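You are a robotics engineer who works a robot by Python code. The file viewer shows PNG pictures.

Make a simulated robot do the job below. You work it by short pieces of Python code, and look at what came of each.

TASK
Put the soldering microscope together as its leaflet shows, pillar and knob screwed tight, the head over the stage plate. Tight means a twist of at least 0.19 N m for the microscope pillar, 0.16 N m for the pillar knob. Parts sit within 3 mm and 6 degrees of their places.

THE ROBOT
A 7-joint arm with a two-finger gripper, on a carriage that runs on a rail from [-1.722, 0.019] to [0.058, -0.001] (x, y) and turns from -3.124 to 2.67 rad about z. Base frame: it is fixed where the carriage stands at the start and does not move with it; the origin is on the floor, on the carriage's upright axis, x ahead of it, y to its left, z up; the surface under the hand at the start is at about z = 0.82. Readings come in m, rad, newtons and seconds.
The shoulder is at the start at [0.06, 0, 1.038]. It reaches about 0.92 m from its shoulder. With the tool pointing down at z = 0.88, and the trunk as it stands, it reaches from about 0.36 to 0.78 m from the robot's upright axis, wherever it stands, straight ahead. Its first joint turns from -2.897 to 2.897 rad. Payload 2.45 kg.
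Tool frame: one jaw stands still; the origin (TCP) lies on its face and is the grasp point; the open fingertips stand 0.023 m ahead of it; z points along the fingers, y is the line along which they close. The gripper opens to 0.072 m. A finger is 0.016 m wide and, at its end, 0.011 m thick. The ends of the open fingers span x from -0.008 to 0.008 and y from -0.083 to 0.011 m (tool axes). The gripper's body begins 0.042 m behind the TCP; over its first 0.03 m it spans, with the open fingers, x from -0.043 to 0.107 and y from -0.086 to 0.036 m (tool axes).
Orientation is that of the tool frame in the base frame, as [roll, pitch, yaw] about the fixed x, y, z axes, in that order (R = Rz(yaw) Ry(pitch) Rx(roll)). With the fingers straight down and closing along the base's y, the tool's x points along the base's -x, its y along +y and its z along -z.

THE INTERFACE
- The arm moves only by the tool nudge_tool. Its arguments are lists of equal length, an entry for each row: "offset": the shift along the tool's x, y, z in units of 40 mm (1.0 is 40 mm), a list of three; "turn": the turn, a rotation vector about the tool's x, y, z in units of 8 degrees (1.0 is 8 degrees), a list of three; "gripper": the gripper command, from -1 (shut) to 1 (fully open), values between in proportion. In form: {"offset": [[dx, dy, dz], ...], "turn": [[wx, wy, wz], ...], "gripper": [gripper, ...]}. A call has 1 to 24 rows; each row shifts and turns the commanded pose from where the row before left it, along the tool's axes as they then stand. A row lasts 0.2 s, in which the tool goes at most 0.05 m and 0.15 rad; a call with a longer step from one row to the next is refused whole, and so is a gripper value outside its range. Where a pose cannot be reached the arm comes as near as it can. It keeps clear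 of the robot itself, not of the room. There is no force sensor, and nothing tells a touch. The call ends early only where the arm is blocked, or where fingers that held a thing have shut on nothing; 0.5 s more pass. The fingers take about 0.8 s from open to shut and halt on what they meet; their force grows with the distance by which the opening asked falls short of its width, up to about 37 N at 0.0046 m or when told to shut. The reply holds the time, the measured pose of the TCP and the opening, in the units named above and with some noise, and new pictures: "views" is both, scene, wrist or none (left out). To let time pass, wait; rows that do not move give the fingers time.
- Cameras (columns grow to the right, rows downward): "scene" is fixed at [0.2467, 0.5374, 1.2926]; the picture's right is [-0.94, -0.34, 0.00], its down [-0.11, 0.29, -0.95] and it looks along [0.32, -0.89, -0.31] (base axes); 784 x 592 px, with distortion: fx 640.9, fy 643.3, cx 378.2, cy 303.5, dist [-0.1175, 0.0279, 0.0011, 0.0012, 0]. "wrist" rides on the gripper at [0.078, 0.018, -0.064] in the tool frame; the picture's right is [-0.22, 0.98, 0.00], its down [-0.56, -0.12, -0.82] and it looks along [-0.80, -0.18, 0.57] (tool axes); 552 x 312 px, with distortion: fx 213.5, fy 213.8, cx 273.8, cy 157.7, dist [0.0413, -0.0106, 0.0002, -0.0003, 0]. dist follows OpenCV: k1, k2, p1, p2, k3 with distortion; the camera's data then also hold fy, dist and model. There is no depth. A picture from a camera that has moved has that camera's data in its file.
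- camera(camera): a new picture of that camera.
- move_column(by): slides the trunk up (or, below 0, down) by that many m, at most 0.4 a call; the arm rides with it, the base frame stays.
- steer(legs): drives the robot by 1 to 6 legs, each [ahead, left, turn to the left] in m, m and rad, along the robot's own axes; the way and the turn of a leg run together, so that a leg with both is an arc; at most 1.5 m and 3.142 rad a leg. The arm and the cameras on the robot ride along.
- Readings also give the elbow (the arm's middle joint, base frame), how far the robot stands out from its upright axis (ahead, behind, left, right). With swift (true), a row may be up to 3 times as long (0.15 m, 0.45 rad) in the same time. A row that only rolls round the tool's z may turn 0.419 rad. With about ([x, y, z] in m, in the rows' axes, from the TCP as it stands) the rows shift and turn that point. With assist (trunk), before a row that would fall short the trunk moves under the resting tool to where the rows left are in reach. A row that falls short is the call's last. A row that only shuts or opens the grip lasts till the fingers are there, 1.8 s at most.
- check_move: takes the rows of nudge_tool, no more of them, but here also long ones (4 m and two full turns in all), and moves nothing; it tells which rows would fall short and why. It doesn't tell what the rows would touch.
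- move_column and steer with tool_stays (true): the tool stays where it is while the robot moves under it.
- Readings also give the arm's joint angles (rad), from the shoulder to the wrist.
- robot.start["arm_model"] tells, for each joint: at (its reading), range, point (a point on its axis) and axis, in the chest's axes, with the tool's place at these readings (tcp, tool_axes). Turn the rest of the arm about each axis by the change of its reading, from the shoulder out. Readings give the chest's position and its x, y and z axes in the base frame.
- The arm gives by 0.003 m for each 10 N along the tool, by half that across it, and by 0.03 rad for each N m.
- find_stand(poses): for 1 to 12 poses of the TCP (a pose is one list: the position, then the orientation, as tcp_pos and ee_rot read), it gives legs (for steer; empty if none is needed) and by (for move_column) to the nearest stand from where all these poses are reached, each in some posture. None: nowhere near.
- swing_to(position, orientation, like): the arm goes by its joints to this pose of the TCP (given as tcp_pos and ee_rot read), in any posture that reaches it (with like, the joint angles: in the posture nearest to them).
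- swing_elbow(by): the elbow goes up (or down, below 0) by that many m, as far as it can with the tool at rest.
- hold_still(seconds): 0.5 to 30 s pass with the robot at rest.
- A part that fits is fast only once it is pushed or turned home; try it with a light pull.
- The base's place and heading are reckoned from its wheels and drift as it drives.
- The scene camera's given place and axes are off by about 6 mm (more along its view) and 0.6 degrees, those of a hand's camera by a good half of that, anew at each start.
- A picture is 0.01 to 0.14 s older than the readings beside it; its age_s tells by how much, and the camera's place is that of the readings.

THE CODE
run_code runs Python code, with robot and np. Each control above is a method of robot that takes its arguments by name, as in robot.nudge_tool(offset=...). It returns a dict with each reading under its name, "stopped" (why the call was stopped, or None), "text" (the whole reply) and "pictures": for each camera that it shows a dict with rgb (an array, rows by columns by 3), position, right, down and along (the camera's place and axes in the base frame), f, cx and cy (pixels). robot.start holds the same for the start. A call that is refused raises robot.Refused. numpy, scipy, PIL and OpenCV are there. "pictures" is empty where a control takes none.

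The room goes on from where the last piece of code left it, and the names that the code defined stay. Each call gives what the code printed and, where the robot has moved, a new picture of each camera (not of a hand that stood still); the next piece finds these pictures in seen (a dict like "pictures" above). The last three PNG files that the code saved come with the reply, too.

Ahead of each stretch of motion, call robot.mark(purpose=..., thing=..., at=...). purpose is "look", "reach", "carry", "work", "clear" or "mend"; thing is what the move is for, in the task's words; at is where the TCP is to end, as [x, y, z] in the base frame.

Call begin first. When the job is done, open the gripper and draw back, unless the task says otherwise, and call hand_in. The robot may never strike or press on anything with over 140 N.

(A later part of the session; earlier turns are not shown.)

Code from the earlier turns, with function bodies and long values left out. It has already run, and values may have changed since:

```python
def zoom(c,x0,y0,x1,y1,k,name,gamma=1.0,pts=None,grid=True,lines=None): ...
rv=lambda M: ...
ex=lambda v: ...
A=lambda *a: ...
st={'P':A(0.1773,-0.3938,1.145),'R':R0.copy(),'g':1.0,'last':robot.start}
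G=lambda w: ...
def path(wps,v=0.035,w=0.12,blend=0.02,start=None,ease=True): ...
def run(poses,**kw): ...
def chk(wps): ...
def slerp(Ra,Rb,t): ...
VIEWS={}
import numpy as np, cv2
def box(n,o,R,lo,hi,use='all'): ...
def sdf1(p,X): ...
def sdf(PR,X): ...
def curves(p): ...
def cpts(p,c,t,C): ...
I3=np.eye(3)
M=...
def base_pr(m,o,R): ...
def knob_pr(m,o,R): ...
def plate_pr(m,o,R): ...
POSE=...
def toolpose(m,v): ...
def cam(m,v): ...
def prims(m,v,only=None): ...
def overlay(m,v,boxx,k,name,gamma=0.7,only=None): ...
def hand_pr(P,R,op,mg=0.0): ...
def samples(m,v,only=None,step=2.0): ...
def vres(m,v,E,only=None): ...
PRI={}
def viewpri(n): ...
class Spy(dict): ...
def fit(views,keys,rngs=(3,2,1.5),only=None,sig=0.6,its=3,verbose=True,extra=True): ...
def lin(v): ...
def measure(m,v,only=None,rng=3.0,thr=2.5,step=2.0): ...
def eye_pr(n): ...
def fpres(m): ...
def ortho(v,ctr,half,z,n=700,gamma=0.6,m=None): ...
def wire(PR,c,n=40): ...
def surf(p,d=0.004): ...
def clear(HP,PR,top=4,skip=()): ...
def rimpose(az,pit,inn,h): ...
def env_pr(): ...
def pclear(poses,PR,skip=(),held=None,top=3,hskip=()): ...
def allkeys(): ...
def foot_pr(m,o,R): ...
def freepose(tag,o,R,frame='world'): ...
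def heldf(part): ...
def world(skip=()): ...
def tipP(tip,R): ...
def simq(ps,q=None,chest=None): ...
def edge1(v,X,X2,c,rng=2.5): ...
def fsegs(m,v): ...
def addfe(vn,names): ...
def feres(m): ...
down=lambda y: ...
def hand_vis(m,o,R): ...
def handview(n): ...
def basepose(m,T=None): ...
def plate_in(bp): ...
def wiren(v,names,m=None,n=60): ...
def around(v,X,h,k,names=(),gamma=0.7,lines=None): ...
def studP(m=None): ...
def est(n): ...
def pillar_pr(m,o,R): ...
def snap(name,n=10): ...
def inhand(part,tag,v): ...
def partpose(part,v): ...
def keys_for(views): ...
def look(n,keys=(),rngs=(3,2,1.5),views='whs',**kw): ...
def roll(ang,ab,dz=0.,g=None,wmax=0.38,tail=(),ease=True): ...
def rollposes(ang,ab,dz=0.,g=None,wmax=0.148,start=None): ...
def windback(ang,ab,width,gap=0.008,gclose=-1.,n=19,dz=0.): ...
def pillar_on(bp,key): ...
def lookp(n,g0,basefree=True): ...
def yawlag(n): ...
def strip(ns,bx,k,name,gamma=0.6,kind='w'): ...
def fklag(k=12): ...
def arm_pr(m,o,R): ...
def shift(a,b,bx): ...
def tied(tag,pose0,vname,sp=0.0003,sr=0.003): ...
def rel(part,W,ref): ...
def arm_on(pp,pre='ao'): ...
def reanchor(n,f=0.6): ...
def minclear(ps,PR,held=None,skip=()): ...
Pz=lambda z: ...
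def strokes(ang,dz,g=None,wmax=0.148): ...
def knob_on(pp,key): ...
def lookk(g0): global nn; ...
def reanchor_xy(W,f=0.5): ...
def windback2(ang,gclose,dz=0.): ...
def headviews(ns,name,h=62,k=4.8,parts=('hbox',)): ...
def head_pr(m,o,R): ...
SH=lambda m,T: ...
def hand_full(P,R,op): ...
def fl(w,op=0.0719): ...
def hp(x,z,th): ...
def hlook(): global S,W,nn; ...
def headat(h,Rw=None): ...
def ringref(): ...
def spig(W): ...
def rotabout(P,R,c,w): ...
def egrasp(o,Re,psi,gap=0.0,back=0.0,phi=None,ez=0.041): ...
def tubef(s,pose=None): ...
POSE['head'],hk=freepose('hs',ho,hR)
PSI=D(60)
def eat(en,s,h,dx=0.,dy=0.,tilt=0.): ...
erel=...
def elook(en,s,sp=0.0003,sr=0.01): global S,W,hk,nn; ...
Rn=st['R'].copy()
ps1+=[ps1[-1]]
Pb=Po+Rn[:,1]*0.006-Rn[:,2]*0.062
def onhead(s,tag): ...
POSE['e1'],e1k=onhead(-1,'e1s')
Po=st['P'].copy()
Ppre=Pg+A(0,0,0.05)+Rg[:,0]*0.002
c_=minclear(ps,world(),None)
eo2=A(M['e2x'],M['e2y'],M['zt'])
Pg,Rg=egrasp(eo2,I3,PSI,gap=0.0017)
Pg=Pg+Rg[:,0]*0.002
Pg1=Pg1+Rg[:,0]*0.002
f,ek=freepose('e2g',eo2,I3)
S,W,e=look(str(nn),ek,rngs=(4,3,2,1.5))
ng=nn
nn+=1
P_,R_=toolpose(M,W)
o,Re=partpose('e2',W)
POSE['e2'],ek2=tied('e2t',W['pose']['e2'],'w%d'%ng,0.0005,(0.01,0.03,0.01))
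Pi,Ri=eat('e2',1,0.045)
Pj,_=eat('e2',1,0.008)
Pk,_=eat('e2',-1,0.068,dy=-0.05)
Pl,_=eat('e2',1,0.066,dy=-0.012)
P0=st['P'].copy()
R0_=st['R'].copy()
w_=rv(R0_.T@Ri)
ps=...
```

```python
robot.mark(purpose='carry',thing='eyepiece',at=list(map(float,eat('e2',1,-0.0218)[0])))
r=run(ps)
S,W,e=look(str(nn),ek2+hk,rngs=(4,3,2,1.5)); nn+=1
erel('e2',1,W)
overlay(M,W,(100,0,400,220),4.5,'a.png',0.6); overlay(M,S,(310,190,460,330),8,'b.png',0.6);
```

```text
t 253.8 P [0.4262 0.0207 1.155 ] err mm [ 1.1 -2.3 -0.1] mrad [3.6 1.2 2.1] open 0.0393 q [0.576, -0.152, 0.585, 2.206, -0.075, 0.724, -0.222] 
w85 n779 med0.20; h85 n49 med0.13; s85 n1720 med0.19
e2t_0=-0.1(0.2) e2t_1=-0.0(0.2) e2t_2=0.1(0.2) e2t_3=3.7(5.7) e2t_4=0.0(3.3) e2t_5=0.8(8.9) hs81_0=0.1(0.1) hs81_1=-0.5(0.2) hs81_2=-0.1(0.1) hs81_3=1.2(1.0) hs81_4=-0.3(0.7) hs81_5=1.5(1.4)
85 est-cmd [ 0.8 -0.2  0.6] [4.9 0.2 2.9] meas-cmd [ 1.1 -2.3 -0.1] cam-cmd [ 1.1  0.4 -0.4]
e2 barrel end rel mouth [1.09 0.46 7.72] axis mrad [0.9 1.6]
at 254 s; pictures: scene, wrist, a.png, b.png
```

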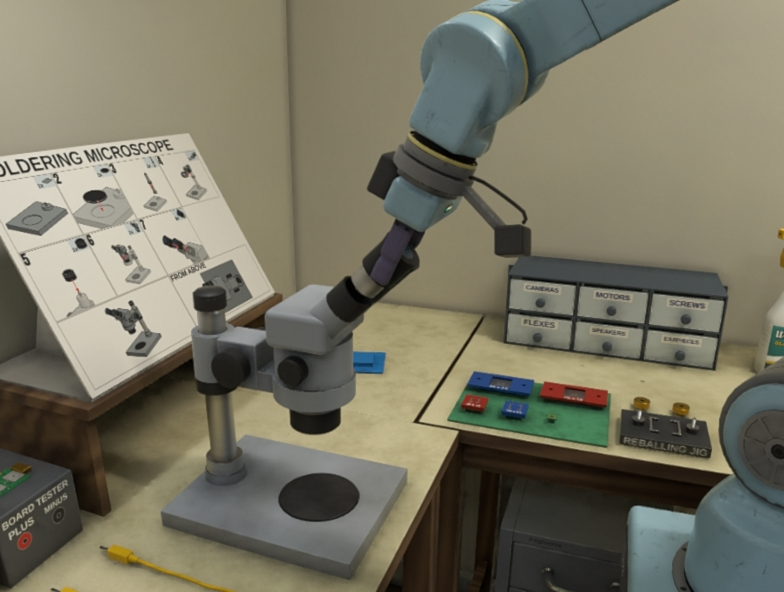

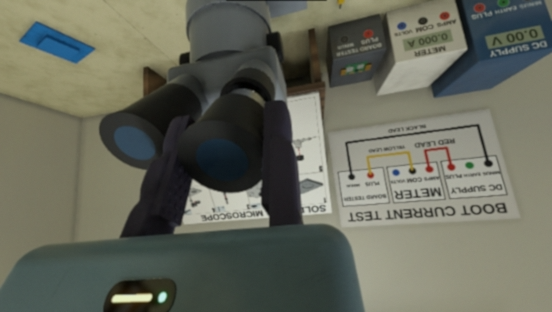

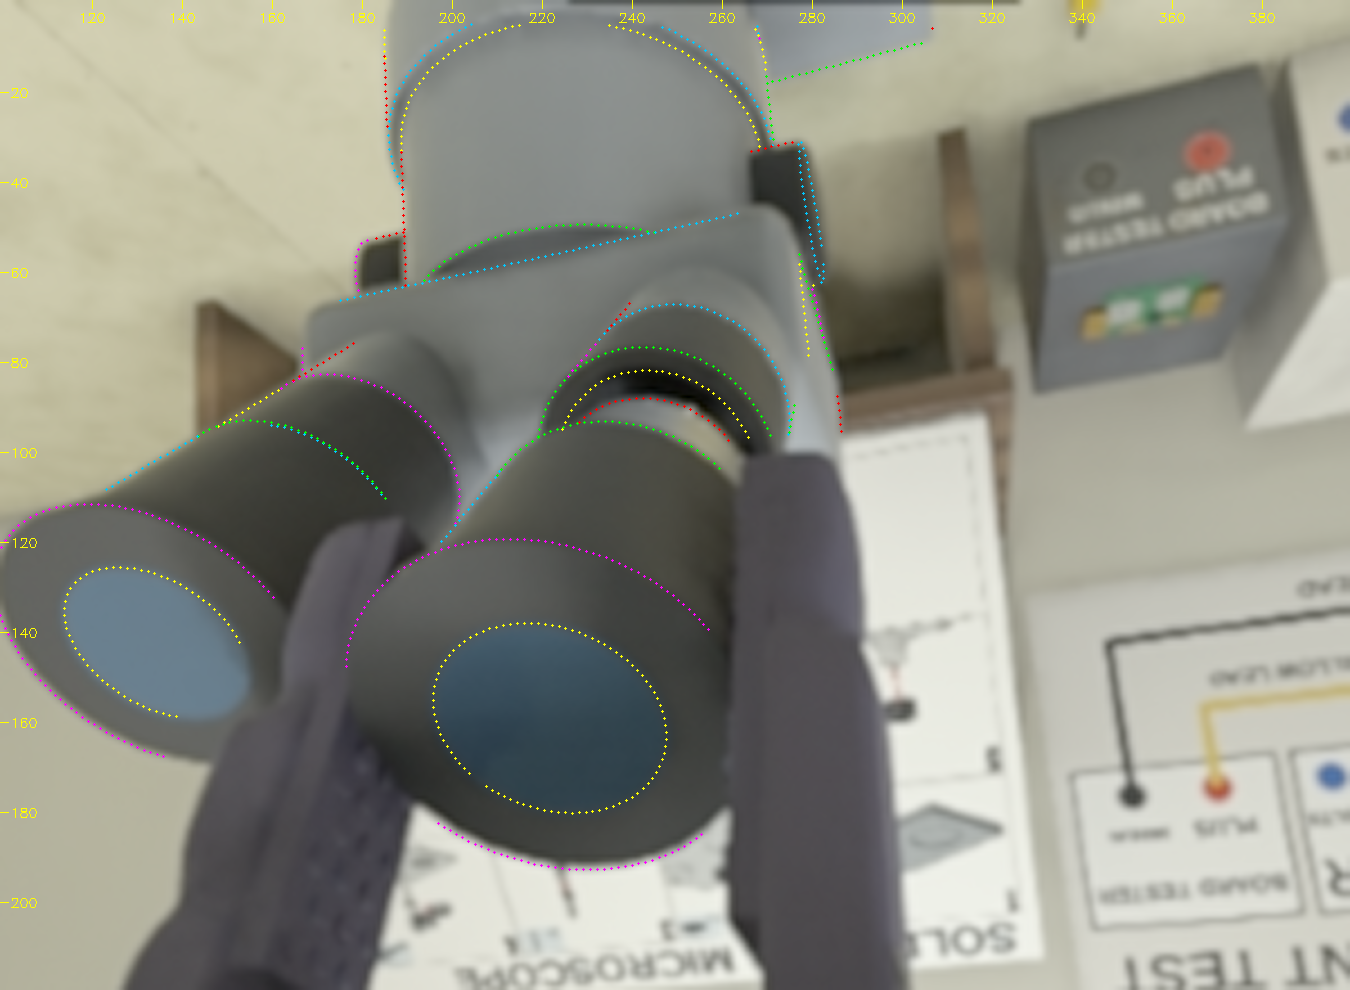

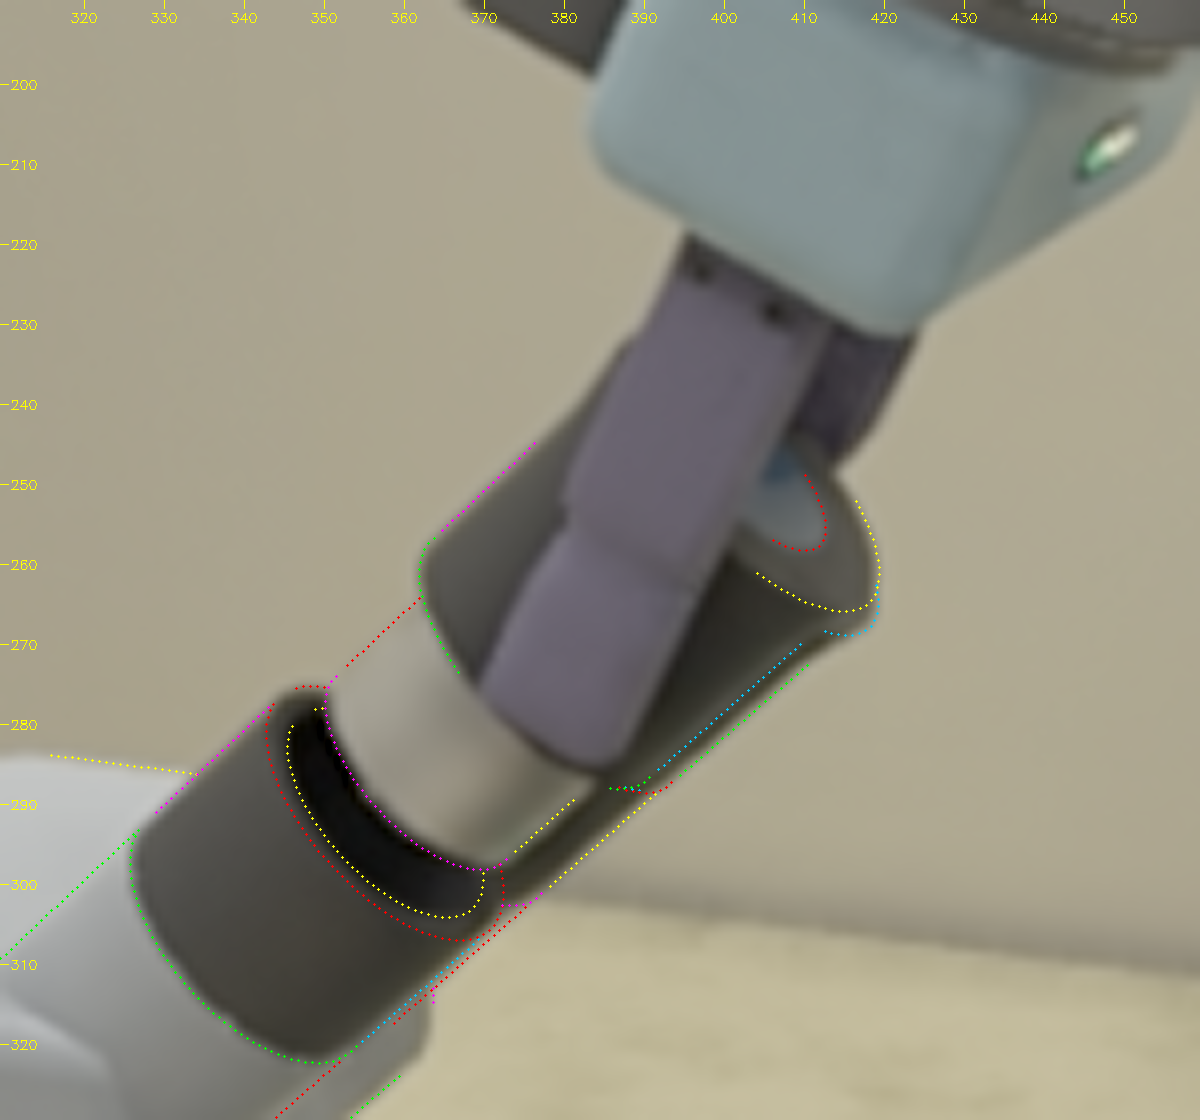

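```python
reanchor(85,0.6)
r=run(path([(*eat('e2',1,0.0015),None,0.003)],blend=0.008))
S,W,e=look(str(nn),ek2,rngs=(3,2,1.5)); nn+=1
erel('e2',1,W)
```

```text
t 254.8 P [0.4284 0.021  1.1524] err mm [-1.1 -1.2  1.8] mrad [-0.8  1.9 -3.5] open 0.0393 q [0.579, -0.14, 0.59, 2.21, -0.082, 0.705, -0.208] 
w86 n778 med0.19; h86 n51 med0.10; s86 n1725 med0.19
e2t_0=0.0(0.2) e2t_1=0.0(0.2) e2t_2=0.1(0.2) e2t_3=4.4(5.8) e2t_4=-0.8(3.4) e2t_5=1.9(8.9)
86 est-cmd [-1.  -0.7  1.3] [ 0.1  0.3 -3.7] meas-cmd [-1.1 -1.2  1.8] cam-cmd [-0.3 -0.   2. ]
e2 barrel end rel mouth [ 0.1  -0.81  3.27] axis mrad [-0.5  3.7]
at 255 s; pictures: scene, wrist
```

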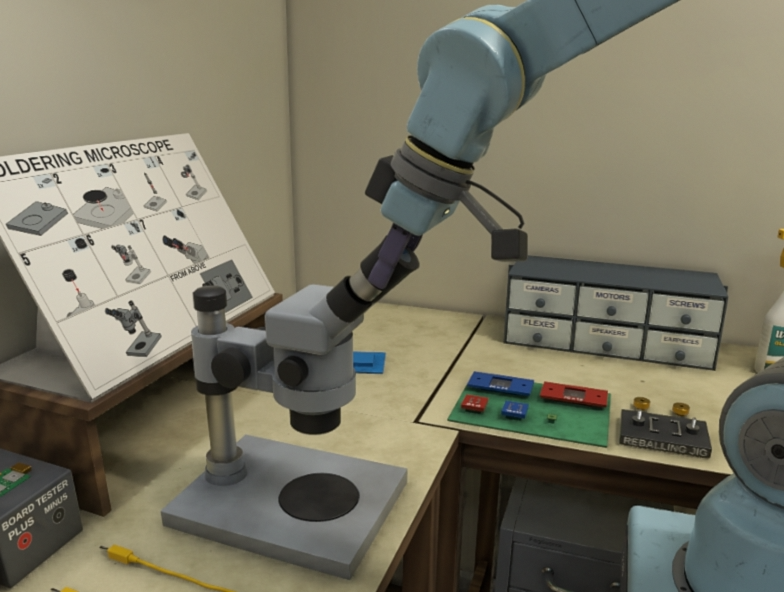

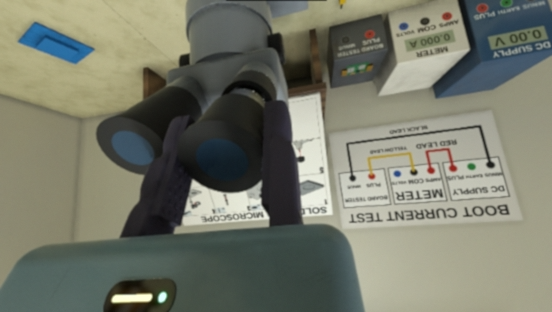

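```python
to,tR=tubef(1,POSE['head'](M,(st['P'],st['R']))); ax_=tR[:,2]
P1=st['P']+tR@A(-0.0001,0.0007,-0.002)
r=run(path([(P1,None,None,0.002),(P1-ax_*0.005,None,None,0.003)],blend=0.006))
elook('e2',1)
```

```text
t 256.0 P [0.434  0.0215 1.1456] err mm [-0.4 -1.3  0. ] mrad [-0.8  1.9 -3.5] open 0.0393 q [0.583, -0.117, 0.607, 2.21, -0.101, 0.682, -0.175] 
w87 n766 med0.20; h87 n50 med0.18; s87 n1709 med0.18
e2t87_0=-0.0(0.2) e2t87_1=0.0(0.2) e2t87_2=-0.0(0.2) e2t87_3=-2.4(6.2) e2t87_4=3.2(3.8) e2t87_5=-1.9(8.2) hs87_0=-0.0(0.1) hs87_1=0.1(0.2) hs87_2=0.0(0.1) hs87_3=0.3(1.0) hs87_4=-0.0(0.7) hs87_5=-0.4(1.4) aoyaw=4.9(0.9)
87 est-cmd [-0.5 -0.8  0.6] [-0.4 -0.3 -3.4] meas-cmd [-0.4 -1.3  0. ] cam-cmd [-0.9 -0.5  1.8]
e2 barrel end rel mouth [-0.21 -0.08 -4.65] axis mrad [2.1 0.7]
spigot bottom rel ring top [  0.29  -0.16 -26.03] shoulder [ 0.24 -0.2   0.17] rot [  1.6  -1.9 -11.9]
at 256 s; pictures: scene, wrist
```

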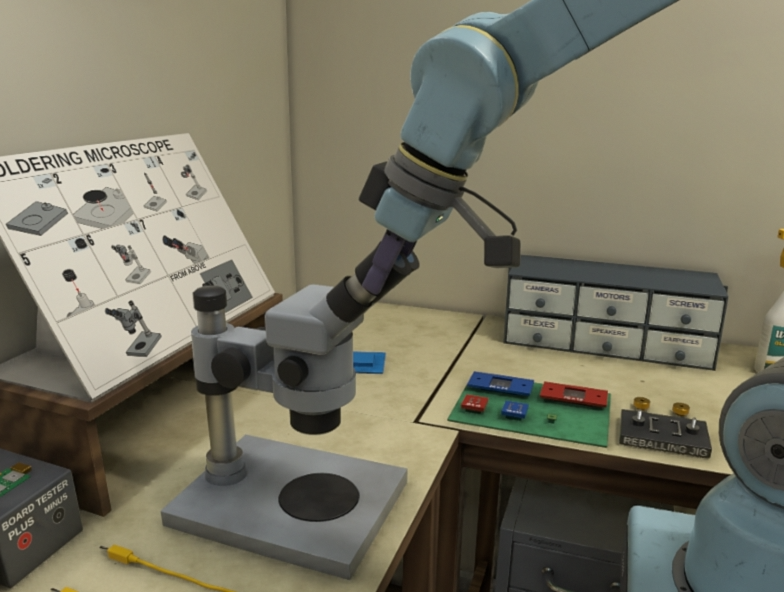

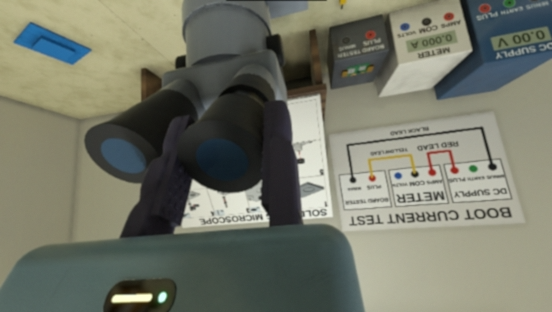

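```python
Pe=st['P']-ax_*0.0172
robot.mark(purpose='work',thing='eyepiece',at=list(map(float,Pe)))
r=run(path([(st['P']-ax_*0.009,None,None,0.004)],blend=0.006))
err=(np.array(st['last']['tcp_pos'])-st['P'])@ax_; print(err)
if err<0.0035:
    r=run(path([(Pe,None,None,0.004),(Pe-ax_*0.0035,None,None,0.002)],blend=0.006))
elook('e2',1); zoom(W,100,20,310,200,6,'c.png',0.5); zoom(S,310,220,440,330,8,'b.png',0.5);
```

```text
t 256.9 P [0.4402 0.0227 1.1397] err mm [-0.7  0.   0.4] mrad [-1.7  1.9 -1. ] open 0.0393 q [0.586, -0.091, 0.621, 2.208, -0.124, 0.658, -0.14] 
0.0007496554474332319
t 258.1 P [0.4465 0.0215 1.1342] err mm [-2.7 -1.   3.1] mrad [-1.7  2.9 -2. ] open 0.0393 q [0.588, -0.059, 0.635, 2.204, -0.159, 0.634, -0.091] 
w88 n787 med0.18; h88 n49 med0.22; s88 n1654 med0.19
e2t88_0=-0.0(0.2) e2t88_1=-0.0(0.2) e2t88_2=-0.1(0.2) e2t88_3=-3.1(6.9) e2t88_4=-5.9(5.0) e2t88_5=-2.3(8.3) hs88_0=0.1(0.1) hs88_1=-0.0(0.2) hs88_2=-0.0(0.1) hs88_3=0.2(1.1) hs88_4=0.4(0.7) hs88_5=-4.4(1.5) aoyaw=4.7(0.9)
88 est-cmd [-3.1 -0.8  3.2] [-0.2 -0.5 -3.6] meas-cmd [-2.7 -1.   3.1] cam-cmd [-3.9 -0.8  3.2]
e2 barrel end rel mouth [  0.02  -0.17 -21.53] axis mrad [-4.4 -5.9]
spigot bottom rel ring top [  0.38  -0.2  -26.07] shoulder [ 0.34 -0.25  0.13] rot [  1.8  -1.5 -16. ]
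at 258 s; pictures: scene, wrist, c.png, b.png
```

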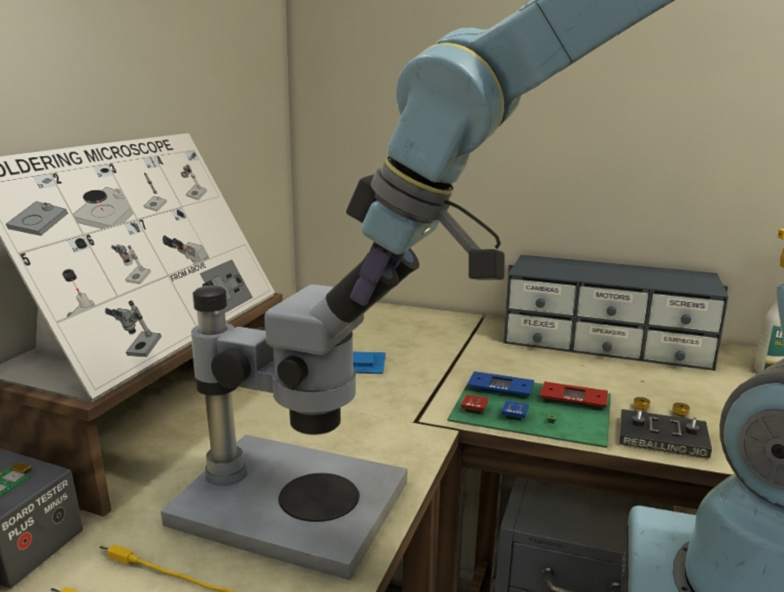

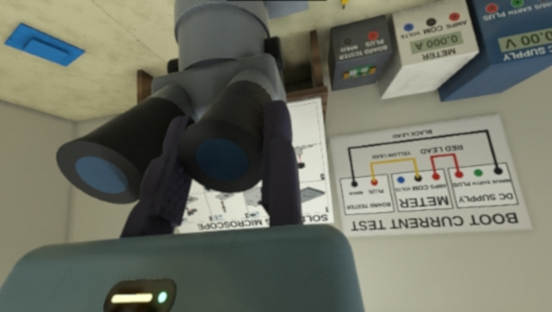

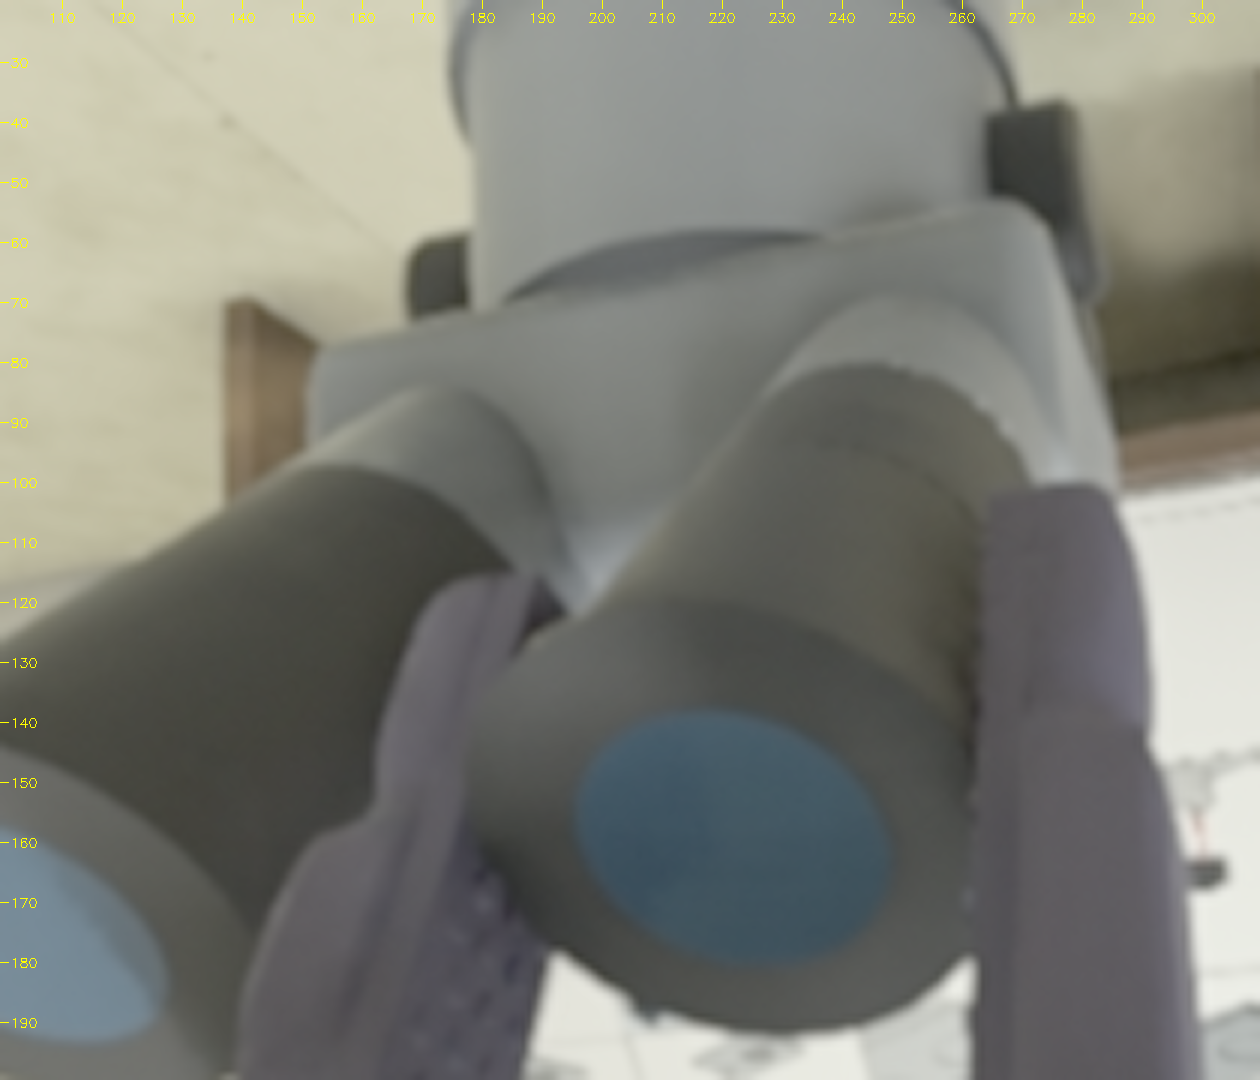

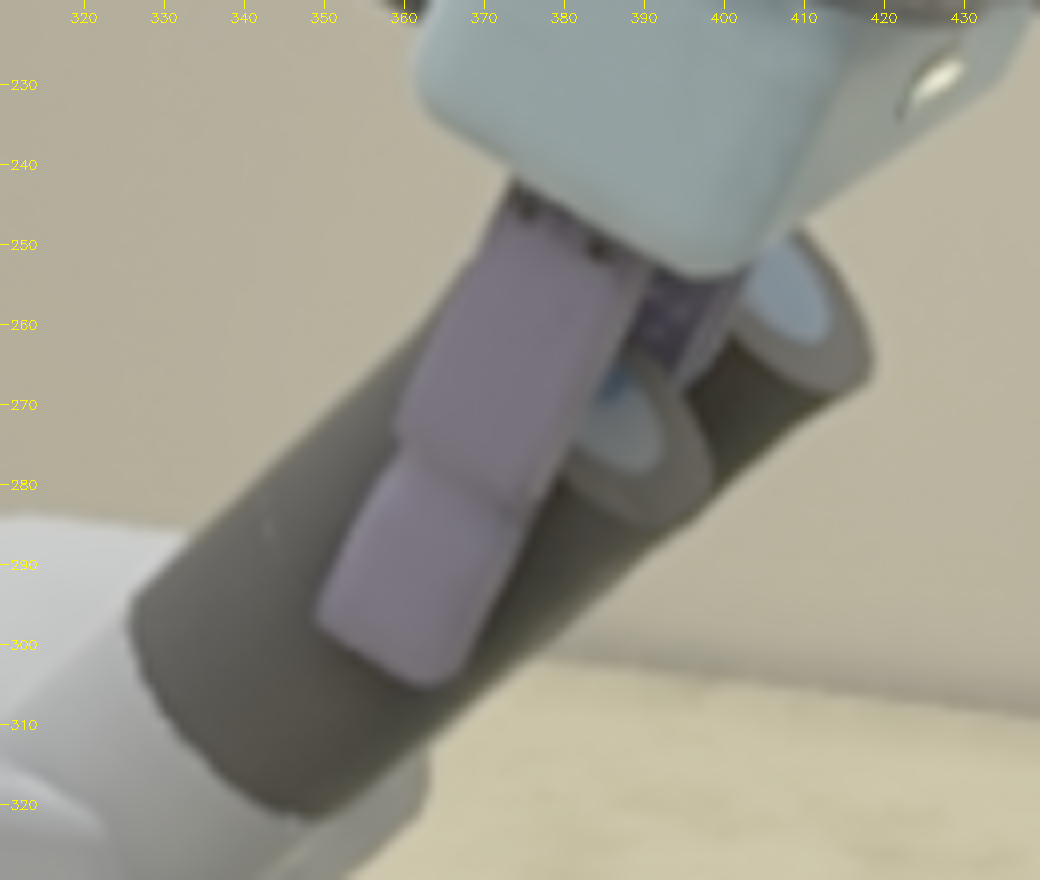

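```python
Rn=st['R'].copy(); Po=Pe-ax_*0.0008
Pend=Po+Rn[:,1]*0.003-Rn[:,2]*0.135
robot.mark(purpose='clear',thing='eyepiece',at=list(map(float,Pend)))
r=run(path([(Po,None,None,0.003)],blend=0.004)+[(Po,Rn,G(0.047))]+[(Po+Rn[:,1]*0.003,Rn,G(0.047))])
POSE['e2'],e2k=onhead(1,'e2s')
S,W,e=look(str(nn),e2k+hk,rngs=(3,2,1.5)); nn+=1
erel('e2',1,W)
ps=path([(st['P']-Rn[:,2]*0.05,None,None,0.012),(Pend,None,1.,0.025)],blend=0.015)
P_,R_=toolpose(M,W); pclear([(P_,R_,G(st['last']['opening']))]+ps,world(),top=4); chk(ps)
```

```text
t 259.7 P [0.4462 0.0244 1.1338] err mm [-1.2 -1.1  0.8] mrad [-1.7  2.9 -2. ] open 0.0471 q [0.586, -0.061, 0.639, 2.206, -0.161, 0.63, -0.082] 
w89 n803 med0.19; h89 n48 med0.16; s89 n1655 med0.19
e2s_0=-0.2(0.2) e2s_1=0.0(0.3) e2s_2=0.3(0.2) e2s_3=5.3(6.5) e2s_4=-4.8(4.8) hs88_0=0.1(0.1) hs88_1=-0.0(0.2) hs88_2=0.0(0.1) hs88_3=-0.1(1.1) hs88_4=0.5(0.7) hs88_5=-4.4(1.5)
89 est-cmd [-0.8 -1.6  0.3] [-0.3 -0.5 -3. ] meas-cmd [-1.2 -1.1  0.8] cam-cmd [-0.9 -0.5 -0.9]
e2 barrel end rel mouth [ -0.19   0.04 -21.54] axis mrad [-4.8 -5.3]
[0.447 0.024 1.133] f1b-e2 1.7, f1-e2 2.5, f1-head 3.8, f2b-e1 4.0
[0.445 0.026 1.138] f2-e2 2.8, f2b-e2 2.8, f1b-e2 3.2, f1-e2 3.2
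[0.44  0.026 1.148] f2-e2 2.8, f1-e2 3.2, f1b-e2 5.8, f2b-e2 5.9
[0.435 0.026 1.158] f2-e2 2.7, f1-e2 3.2, f2-e1 8.2, f2b-e1 13.5
[0.43  0.026 1.169] f2-e2 5.2, f1-e2 5.4, f2-e1 8.4, f2b-e1 24.2
[0.424 0.026 1.181] f2-e1 16.7, f1-e2 16.9, f2-e2 16.9, f2b-e1 37.3
[0.415 0.026 1.202] f2-e1 38.0, f1-e2 38.1, f2-e2 38.2, f2b-e1 58.6
[0.404 0.026 1.224] f2-e1 60.6, f1-e2 60.8, f2-e2 60.8, f1-e1 69.8
[0.394 0.027 1.245] f1-e1 82.8, f2-e1 83.0, f1-e2 83.1, f2-e2 83.2
[0.39  0.027 1.255] f1-e1 92.7, f2-e1 93.1, f1-e2 93.2, f2-e2 93.2
every row is in reach
at 260 s; pictures: scene, wrist
```

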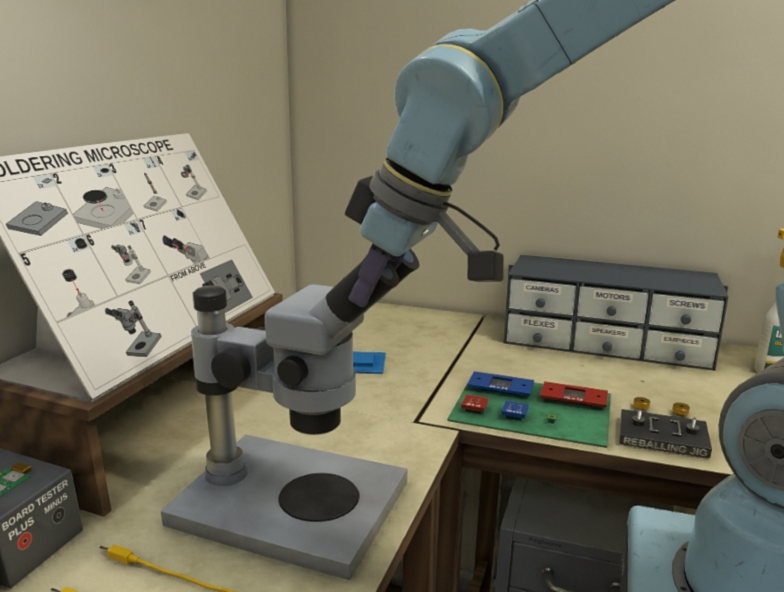

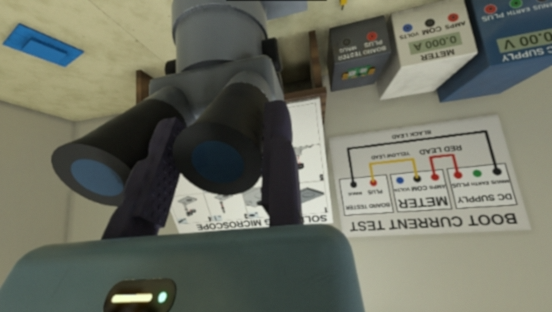

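```python
r=run(ps)
o,R=POSE['head'](M,(st['P'],st['R'])); POSE['head'],hk=freepose('hfin',o,R)
for i,k in enumerate(hk): PRI[k]=(0,(0.001,0.001,0.001,0.01,0.01,0.02)[i])
S,W,e=look(str(nn),e1k+e2k+hk+['aoyaw','aop','aoz'],rngs=(3,2,1.5)); nn+=1
erel('e1',-1,W); erel('e2',1,W); spig(W)
T=(st['P'],st['R']); bo,bR=POSE['base'](M,T)
for k in ['plate','pillar','arm','knob','head','e1','e2']:
    o,R=POSE[k](M,T); print(k,np.round(bR.T@(o-bo)*1e3,1),np.round(rv(bR.T@R)*1e3,1))
overlay(M,S,(140,220,440,590),3.5,'a.png',0.7); zoom(S,140,220,440,590,3.5,'b.png',0.7); zoom(VIEWS[[k for k in VIEWS if k[0]=='s'][0]],0,0,784,592,1.0,'c.png',1.0,grid=False);
```

```text
t 262.0 P [0.3889 0.0262 1.2547] err mm [-0.6 -0.4 -0.3] mrad [ 0.  -1.1 -5.1] open 0.0721 q [0.56, -0.326, 0.471, 2.026, -0.103, 1.133, -0.445] 
w90 n540 med0.22; h90 n54 med0.14; s90 n1762 med0.14
e1s_0=-0.1(0.2) e1s_1=0.0(0.3) e1s_2=-0.2(0.2) e1s_3=12.1(4.9) e1s_4=-3.3(5.0) e2s_0=-0.2(0.2) e2s_1=0.2(0.3) e2s_2=0.4(0.2) e2s_3=14.1(5.2) e2s_4=-2.9(5.3) hfin_0=-0.0(0.2) hfin_1=0.0(0.3) hfin_2=0.2(0.2) hfin_3=-2.9(1.5) hfin_4=-0.7(1.1) hfin_5=-1.9(1.9) aoyaw=4.9(1.4) aop=-12.6(1.0) aoz=0.7(0.1)
90 est-cmd [-0.6 -0.4 -0.1] [-0.6 -4.5 -4.4] meas-cmd [-0.6 -0.4 -0.3] cam-cmd [-0.6 -0.2  0.7]
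e1 barrel end rel mouth [ -0.08   0.   -21.99] axis mrad [ -3.3 -12.1]
e2 barrel end rel mouth [ -0.25   0.25 -21.41] axis mrad [ -2.9 -14.1]
spigot bottom rel ring top [  0.36  -0.07 -25.88] shoulder [ 0.31 -0.03  0.32] rot [ -1.4  -2.1 -18.2]
plate [-40.   -0.1  22.1] [0. 0. 0.]
pillar [90.  -0.1 34.3] [0. 0. 0.]
arm [ 90.1  -0.  160.8] [ -2.7 -12.6   4.8]
knob [ 90.    0.2 244.5] [0. 0. 0.]
head [-38.7  -0.9 121.3] [ -4.1 -14.7 -13.3]
e1 [-91.9 -31.5 278.6] [   2.4 -800.5   -6.2]
e2 [-91.6  32.6 278.6] [   4.2 -800.1   -5.4]
at 262 s; pictures: scene, wrist, a.png, b.png, c.png
```

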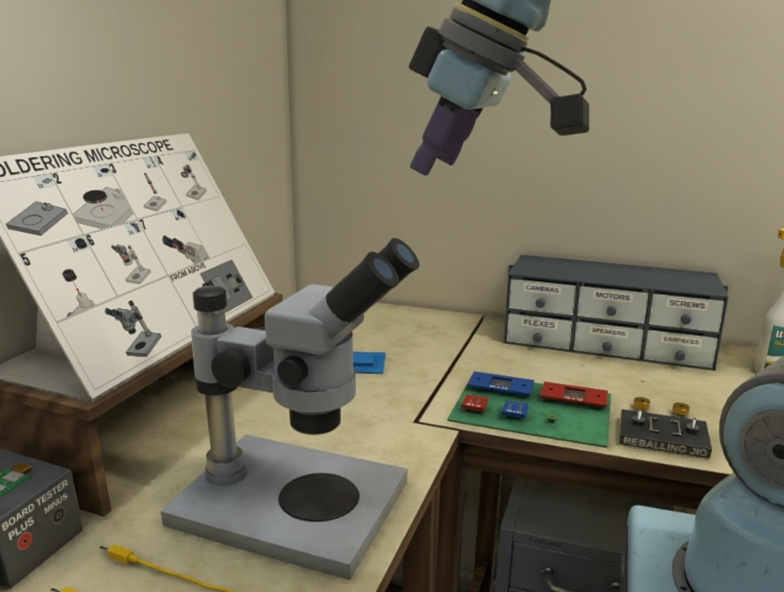

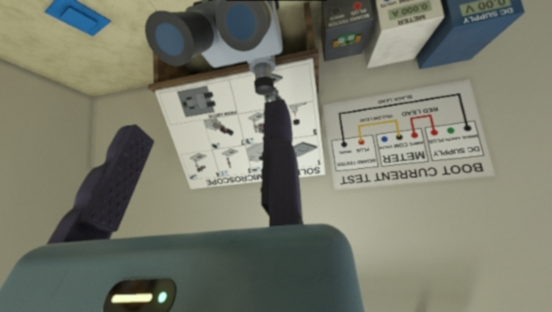

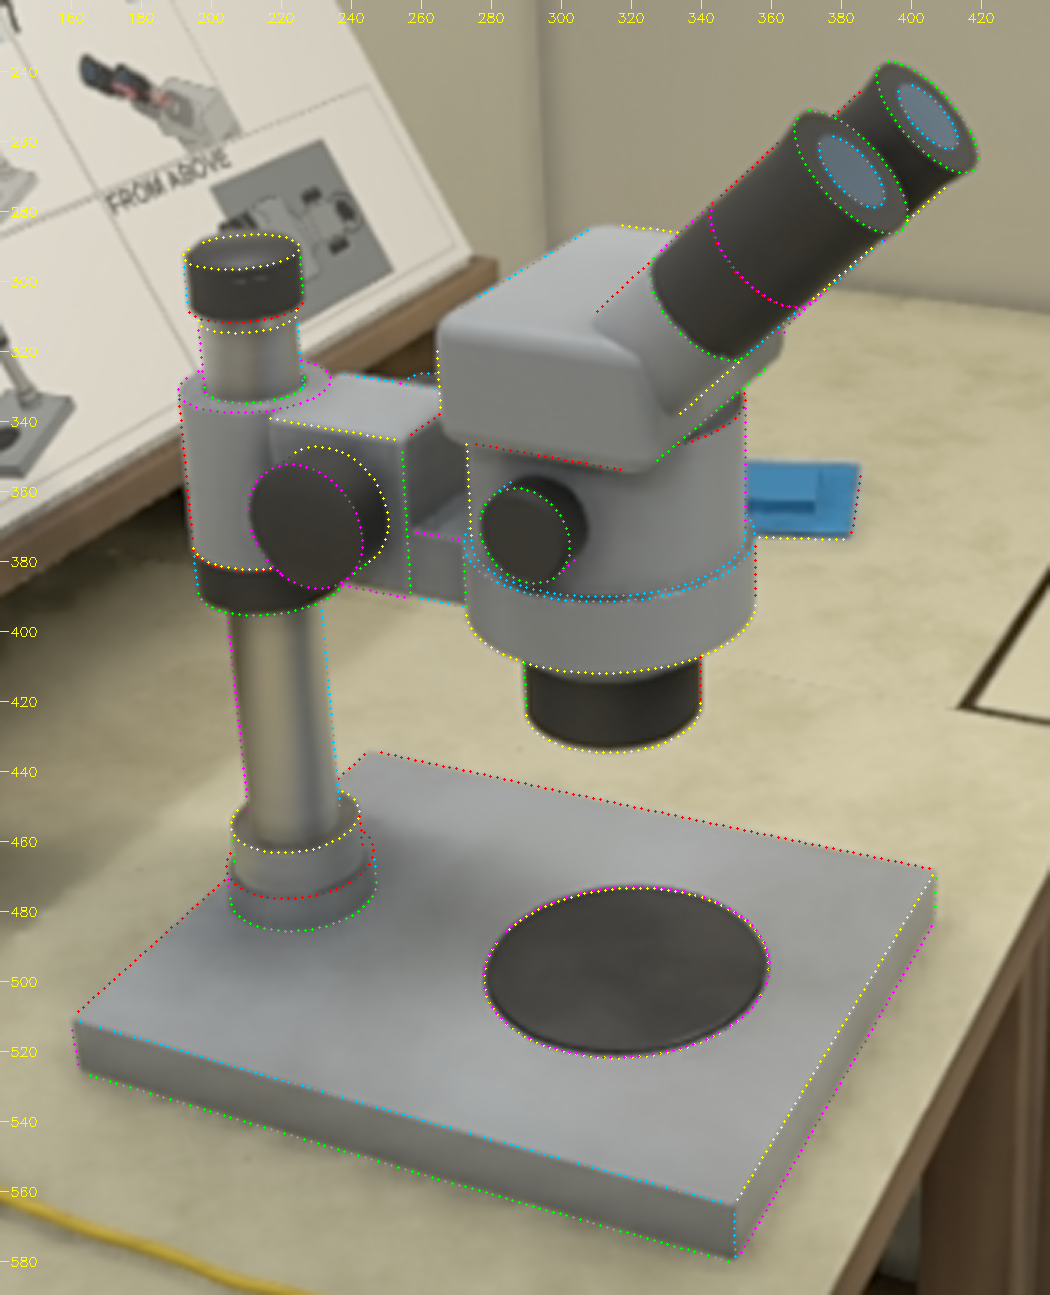

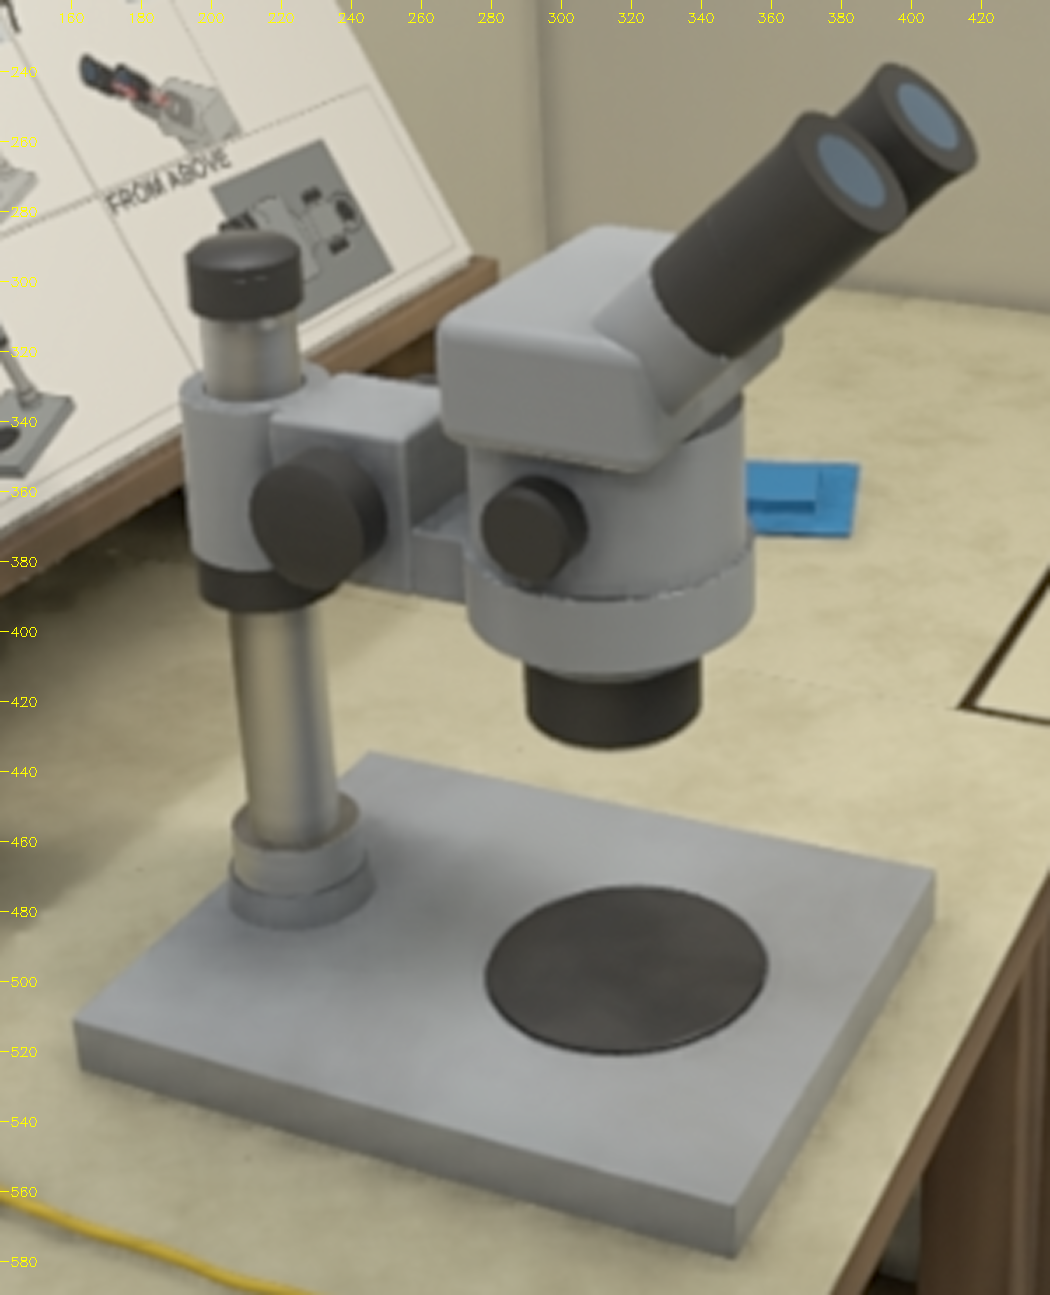

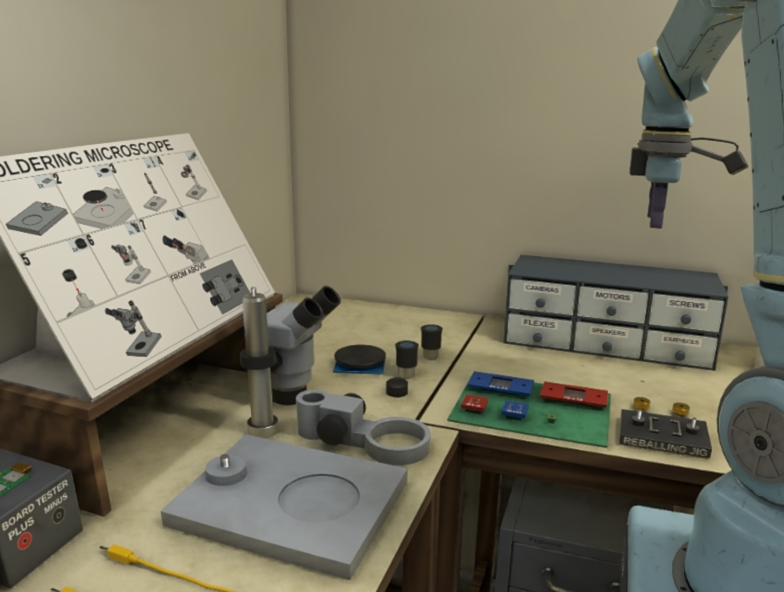

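Request:
hand_in()

```text
Handed in.
```

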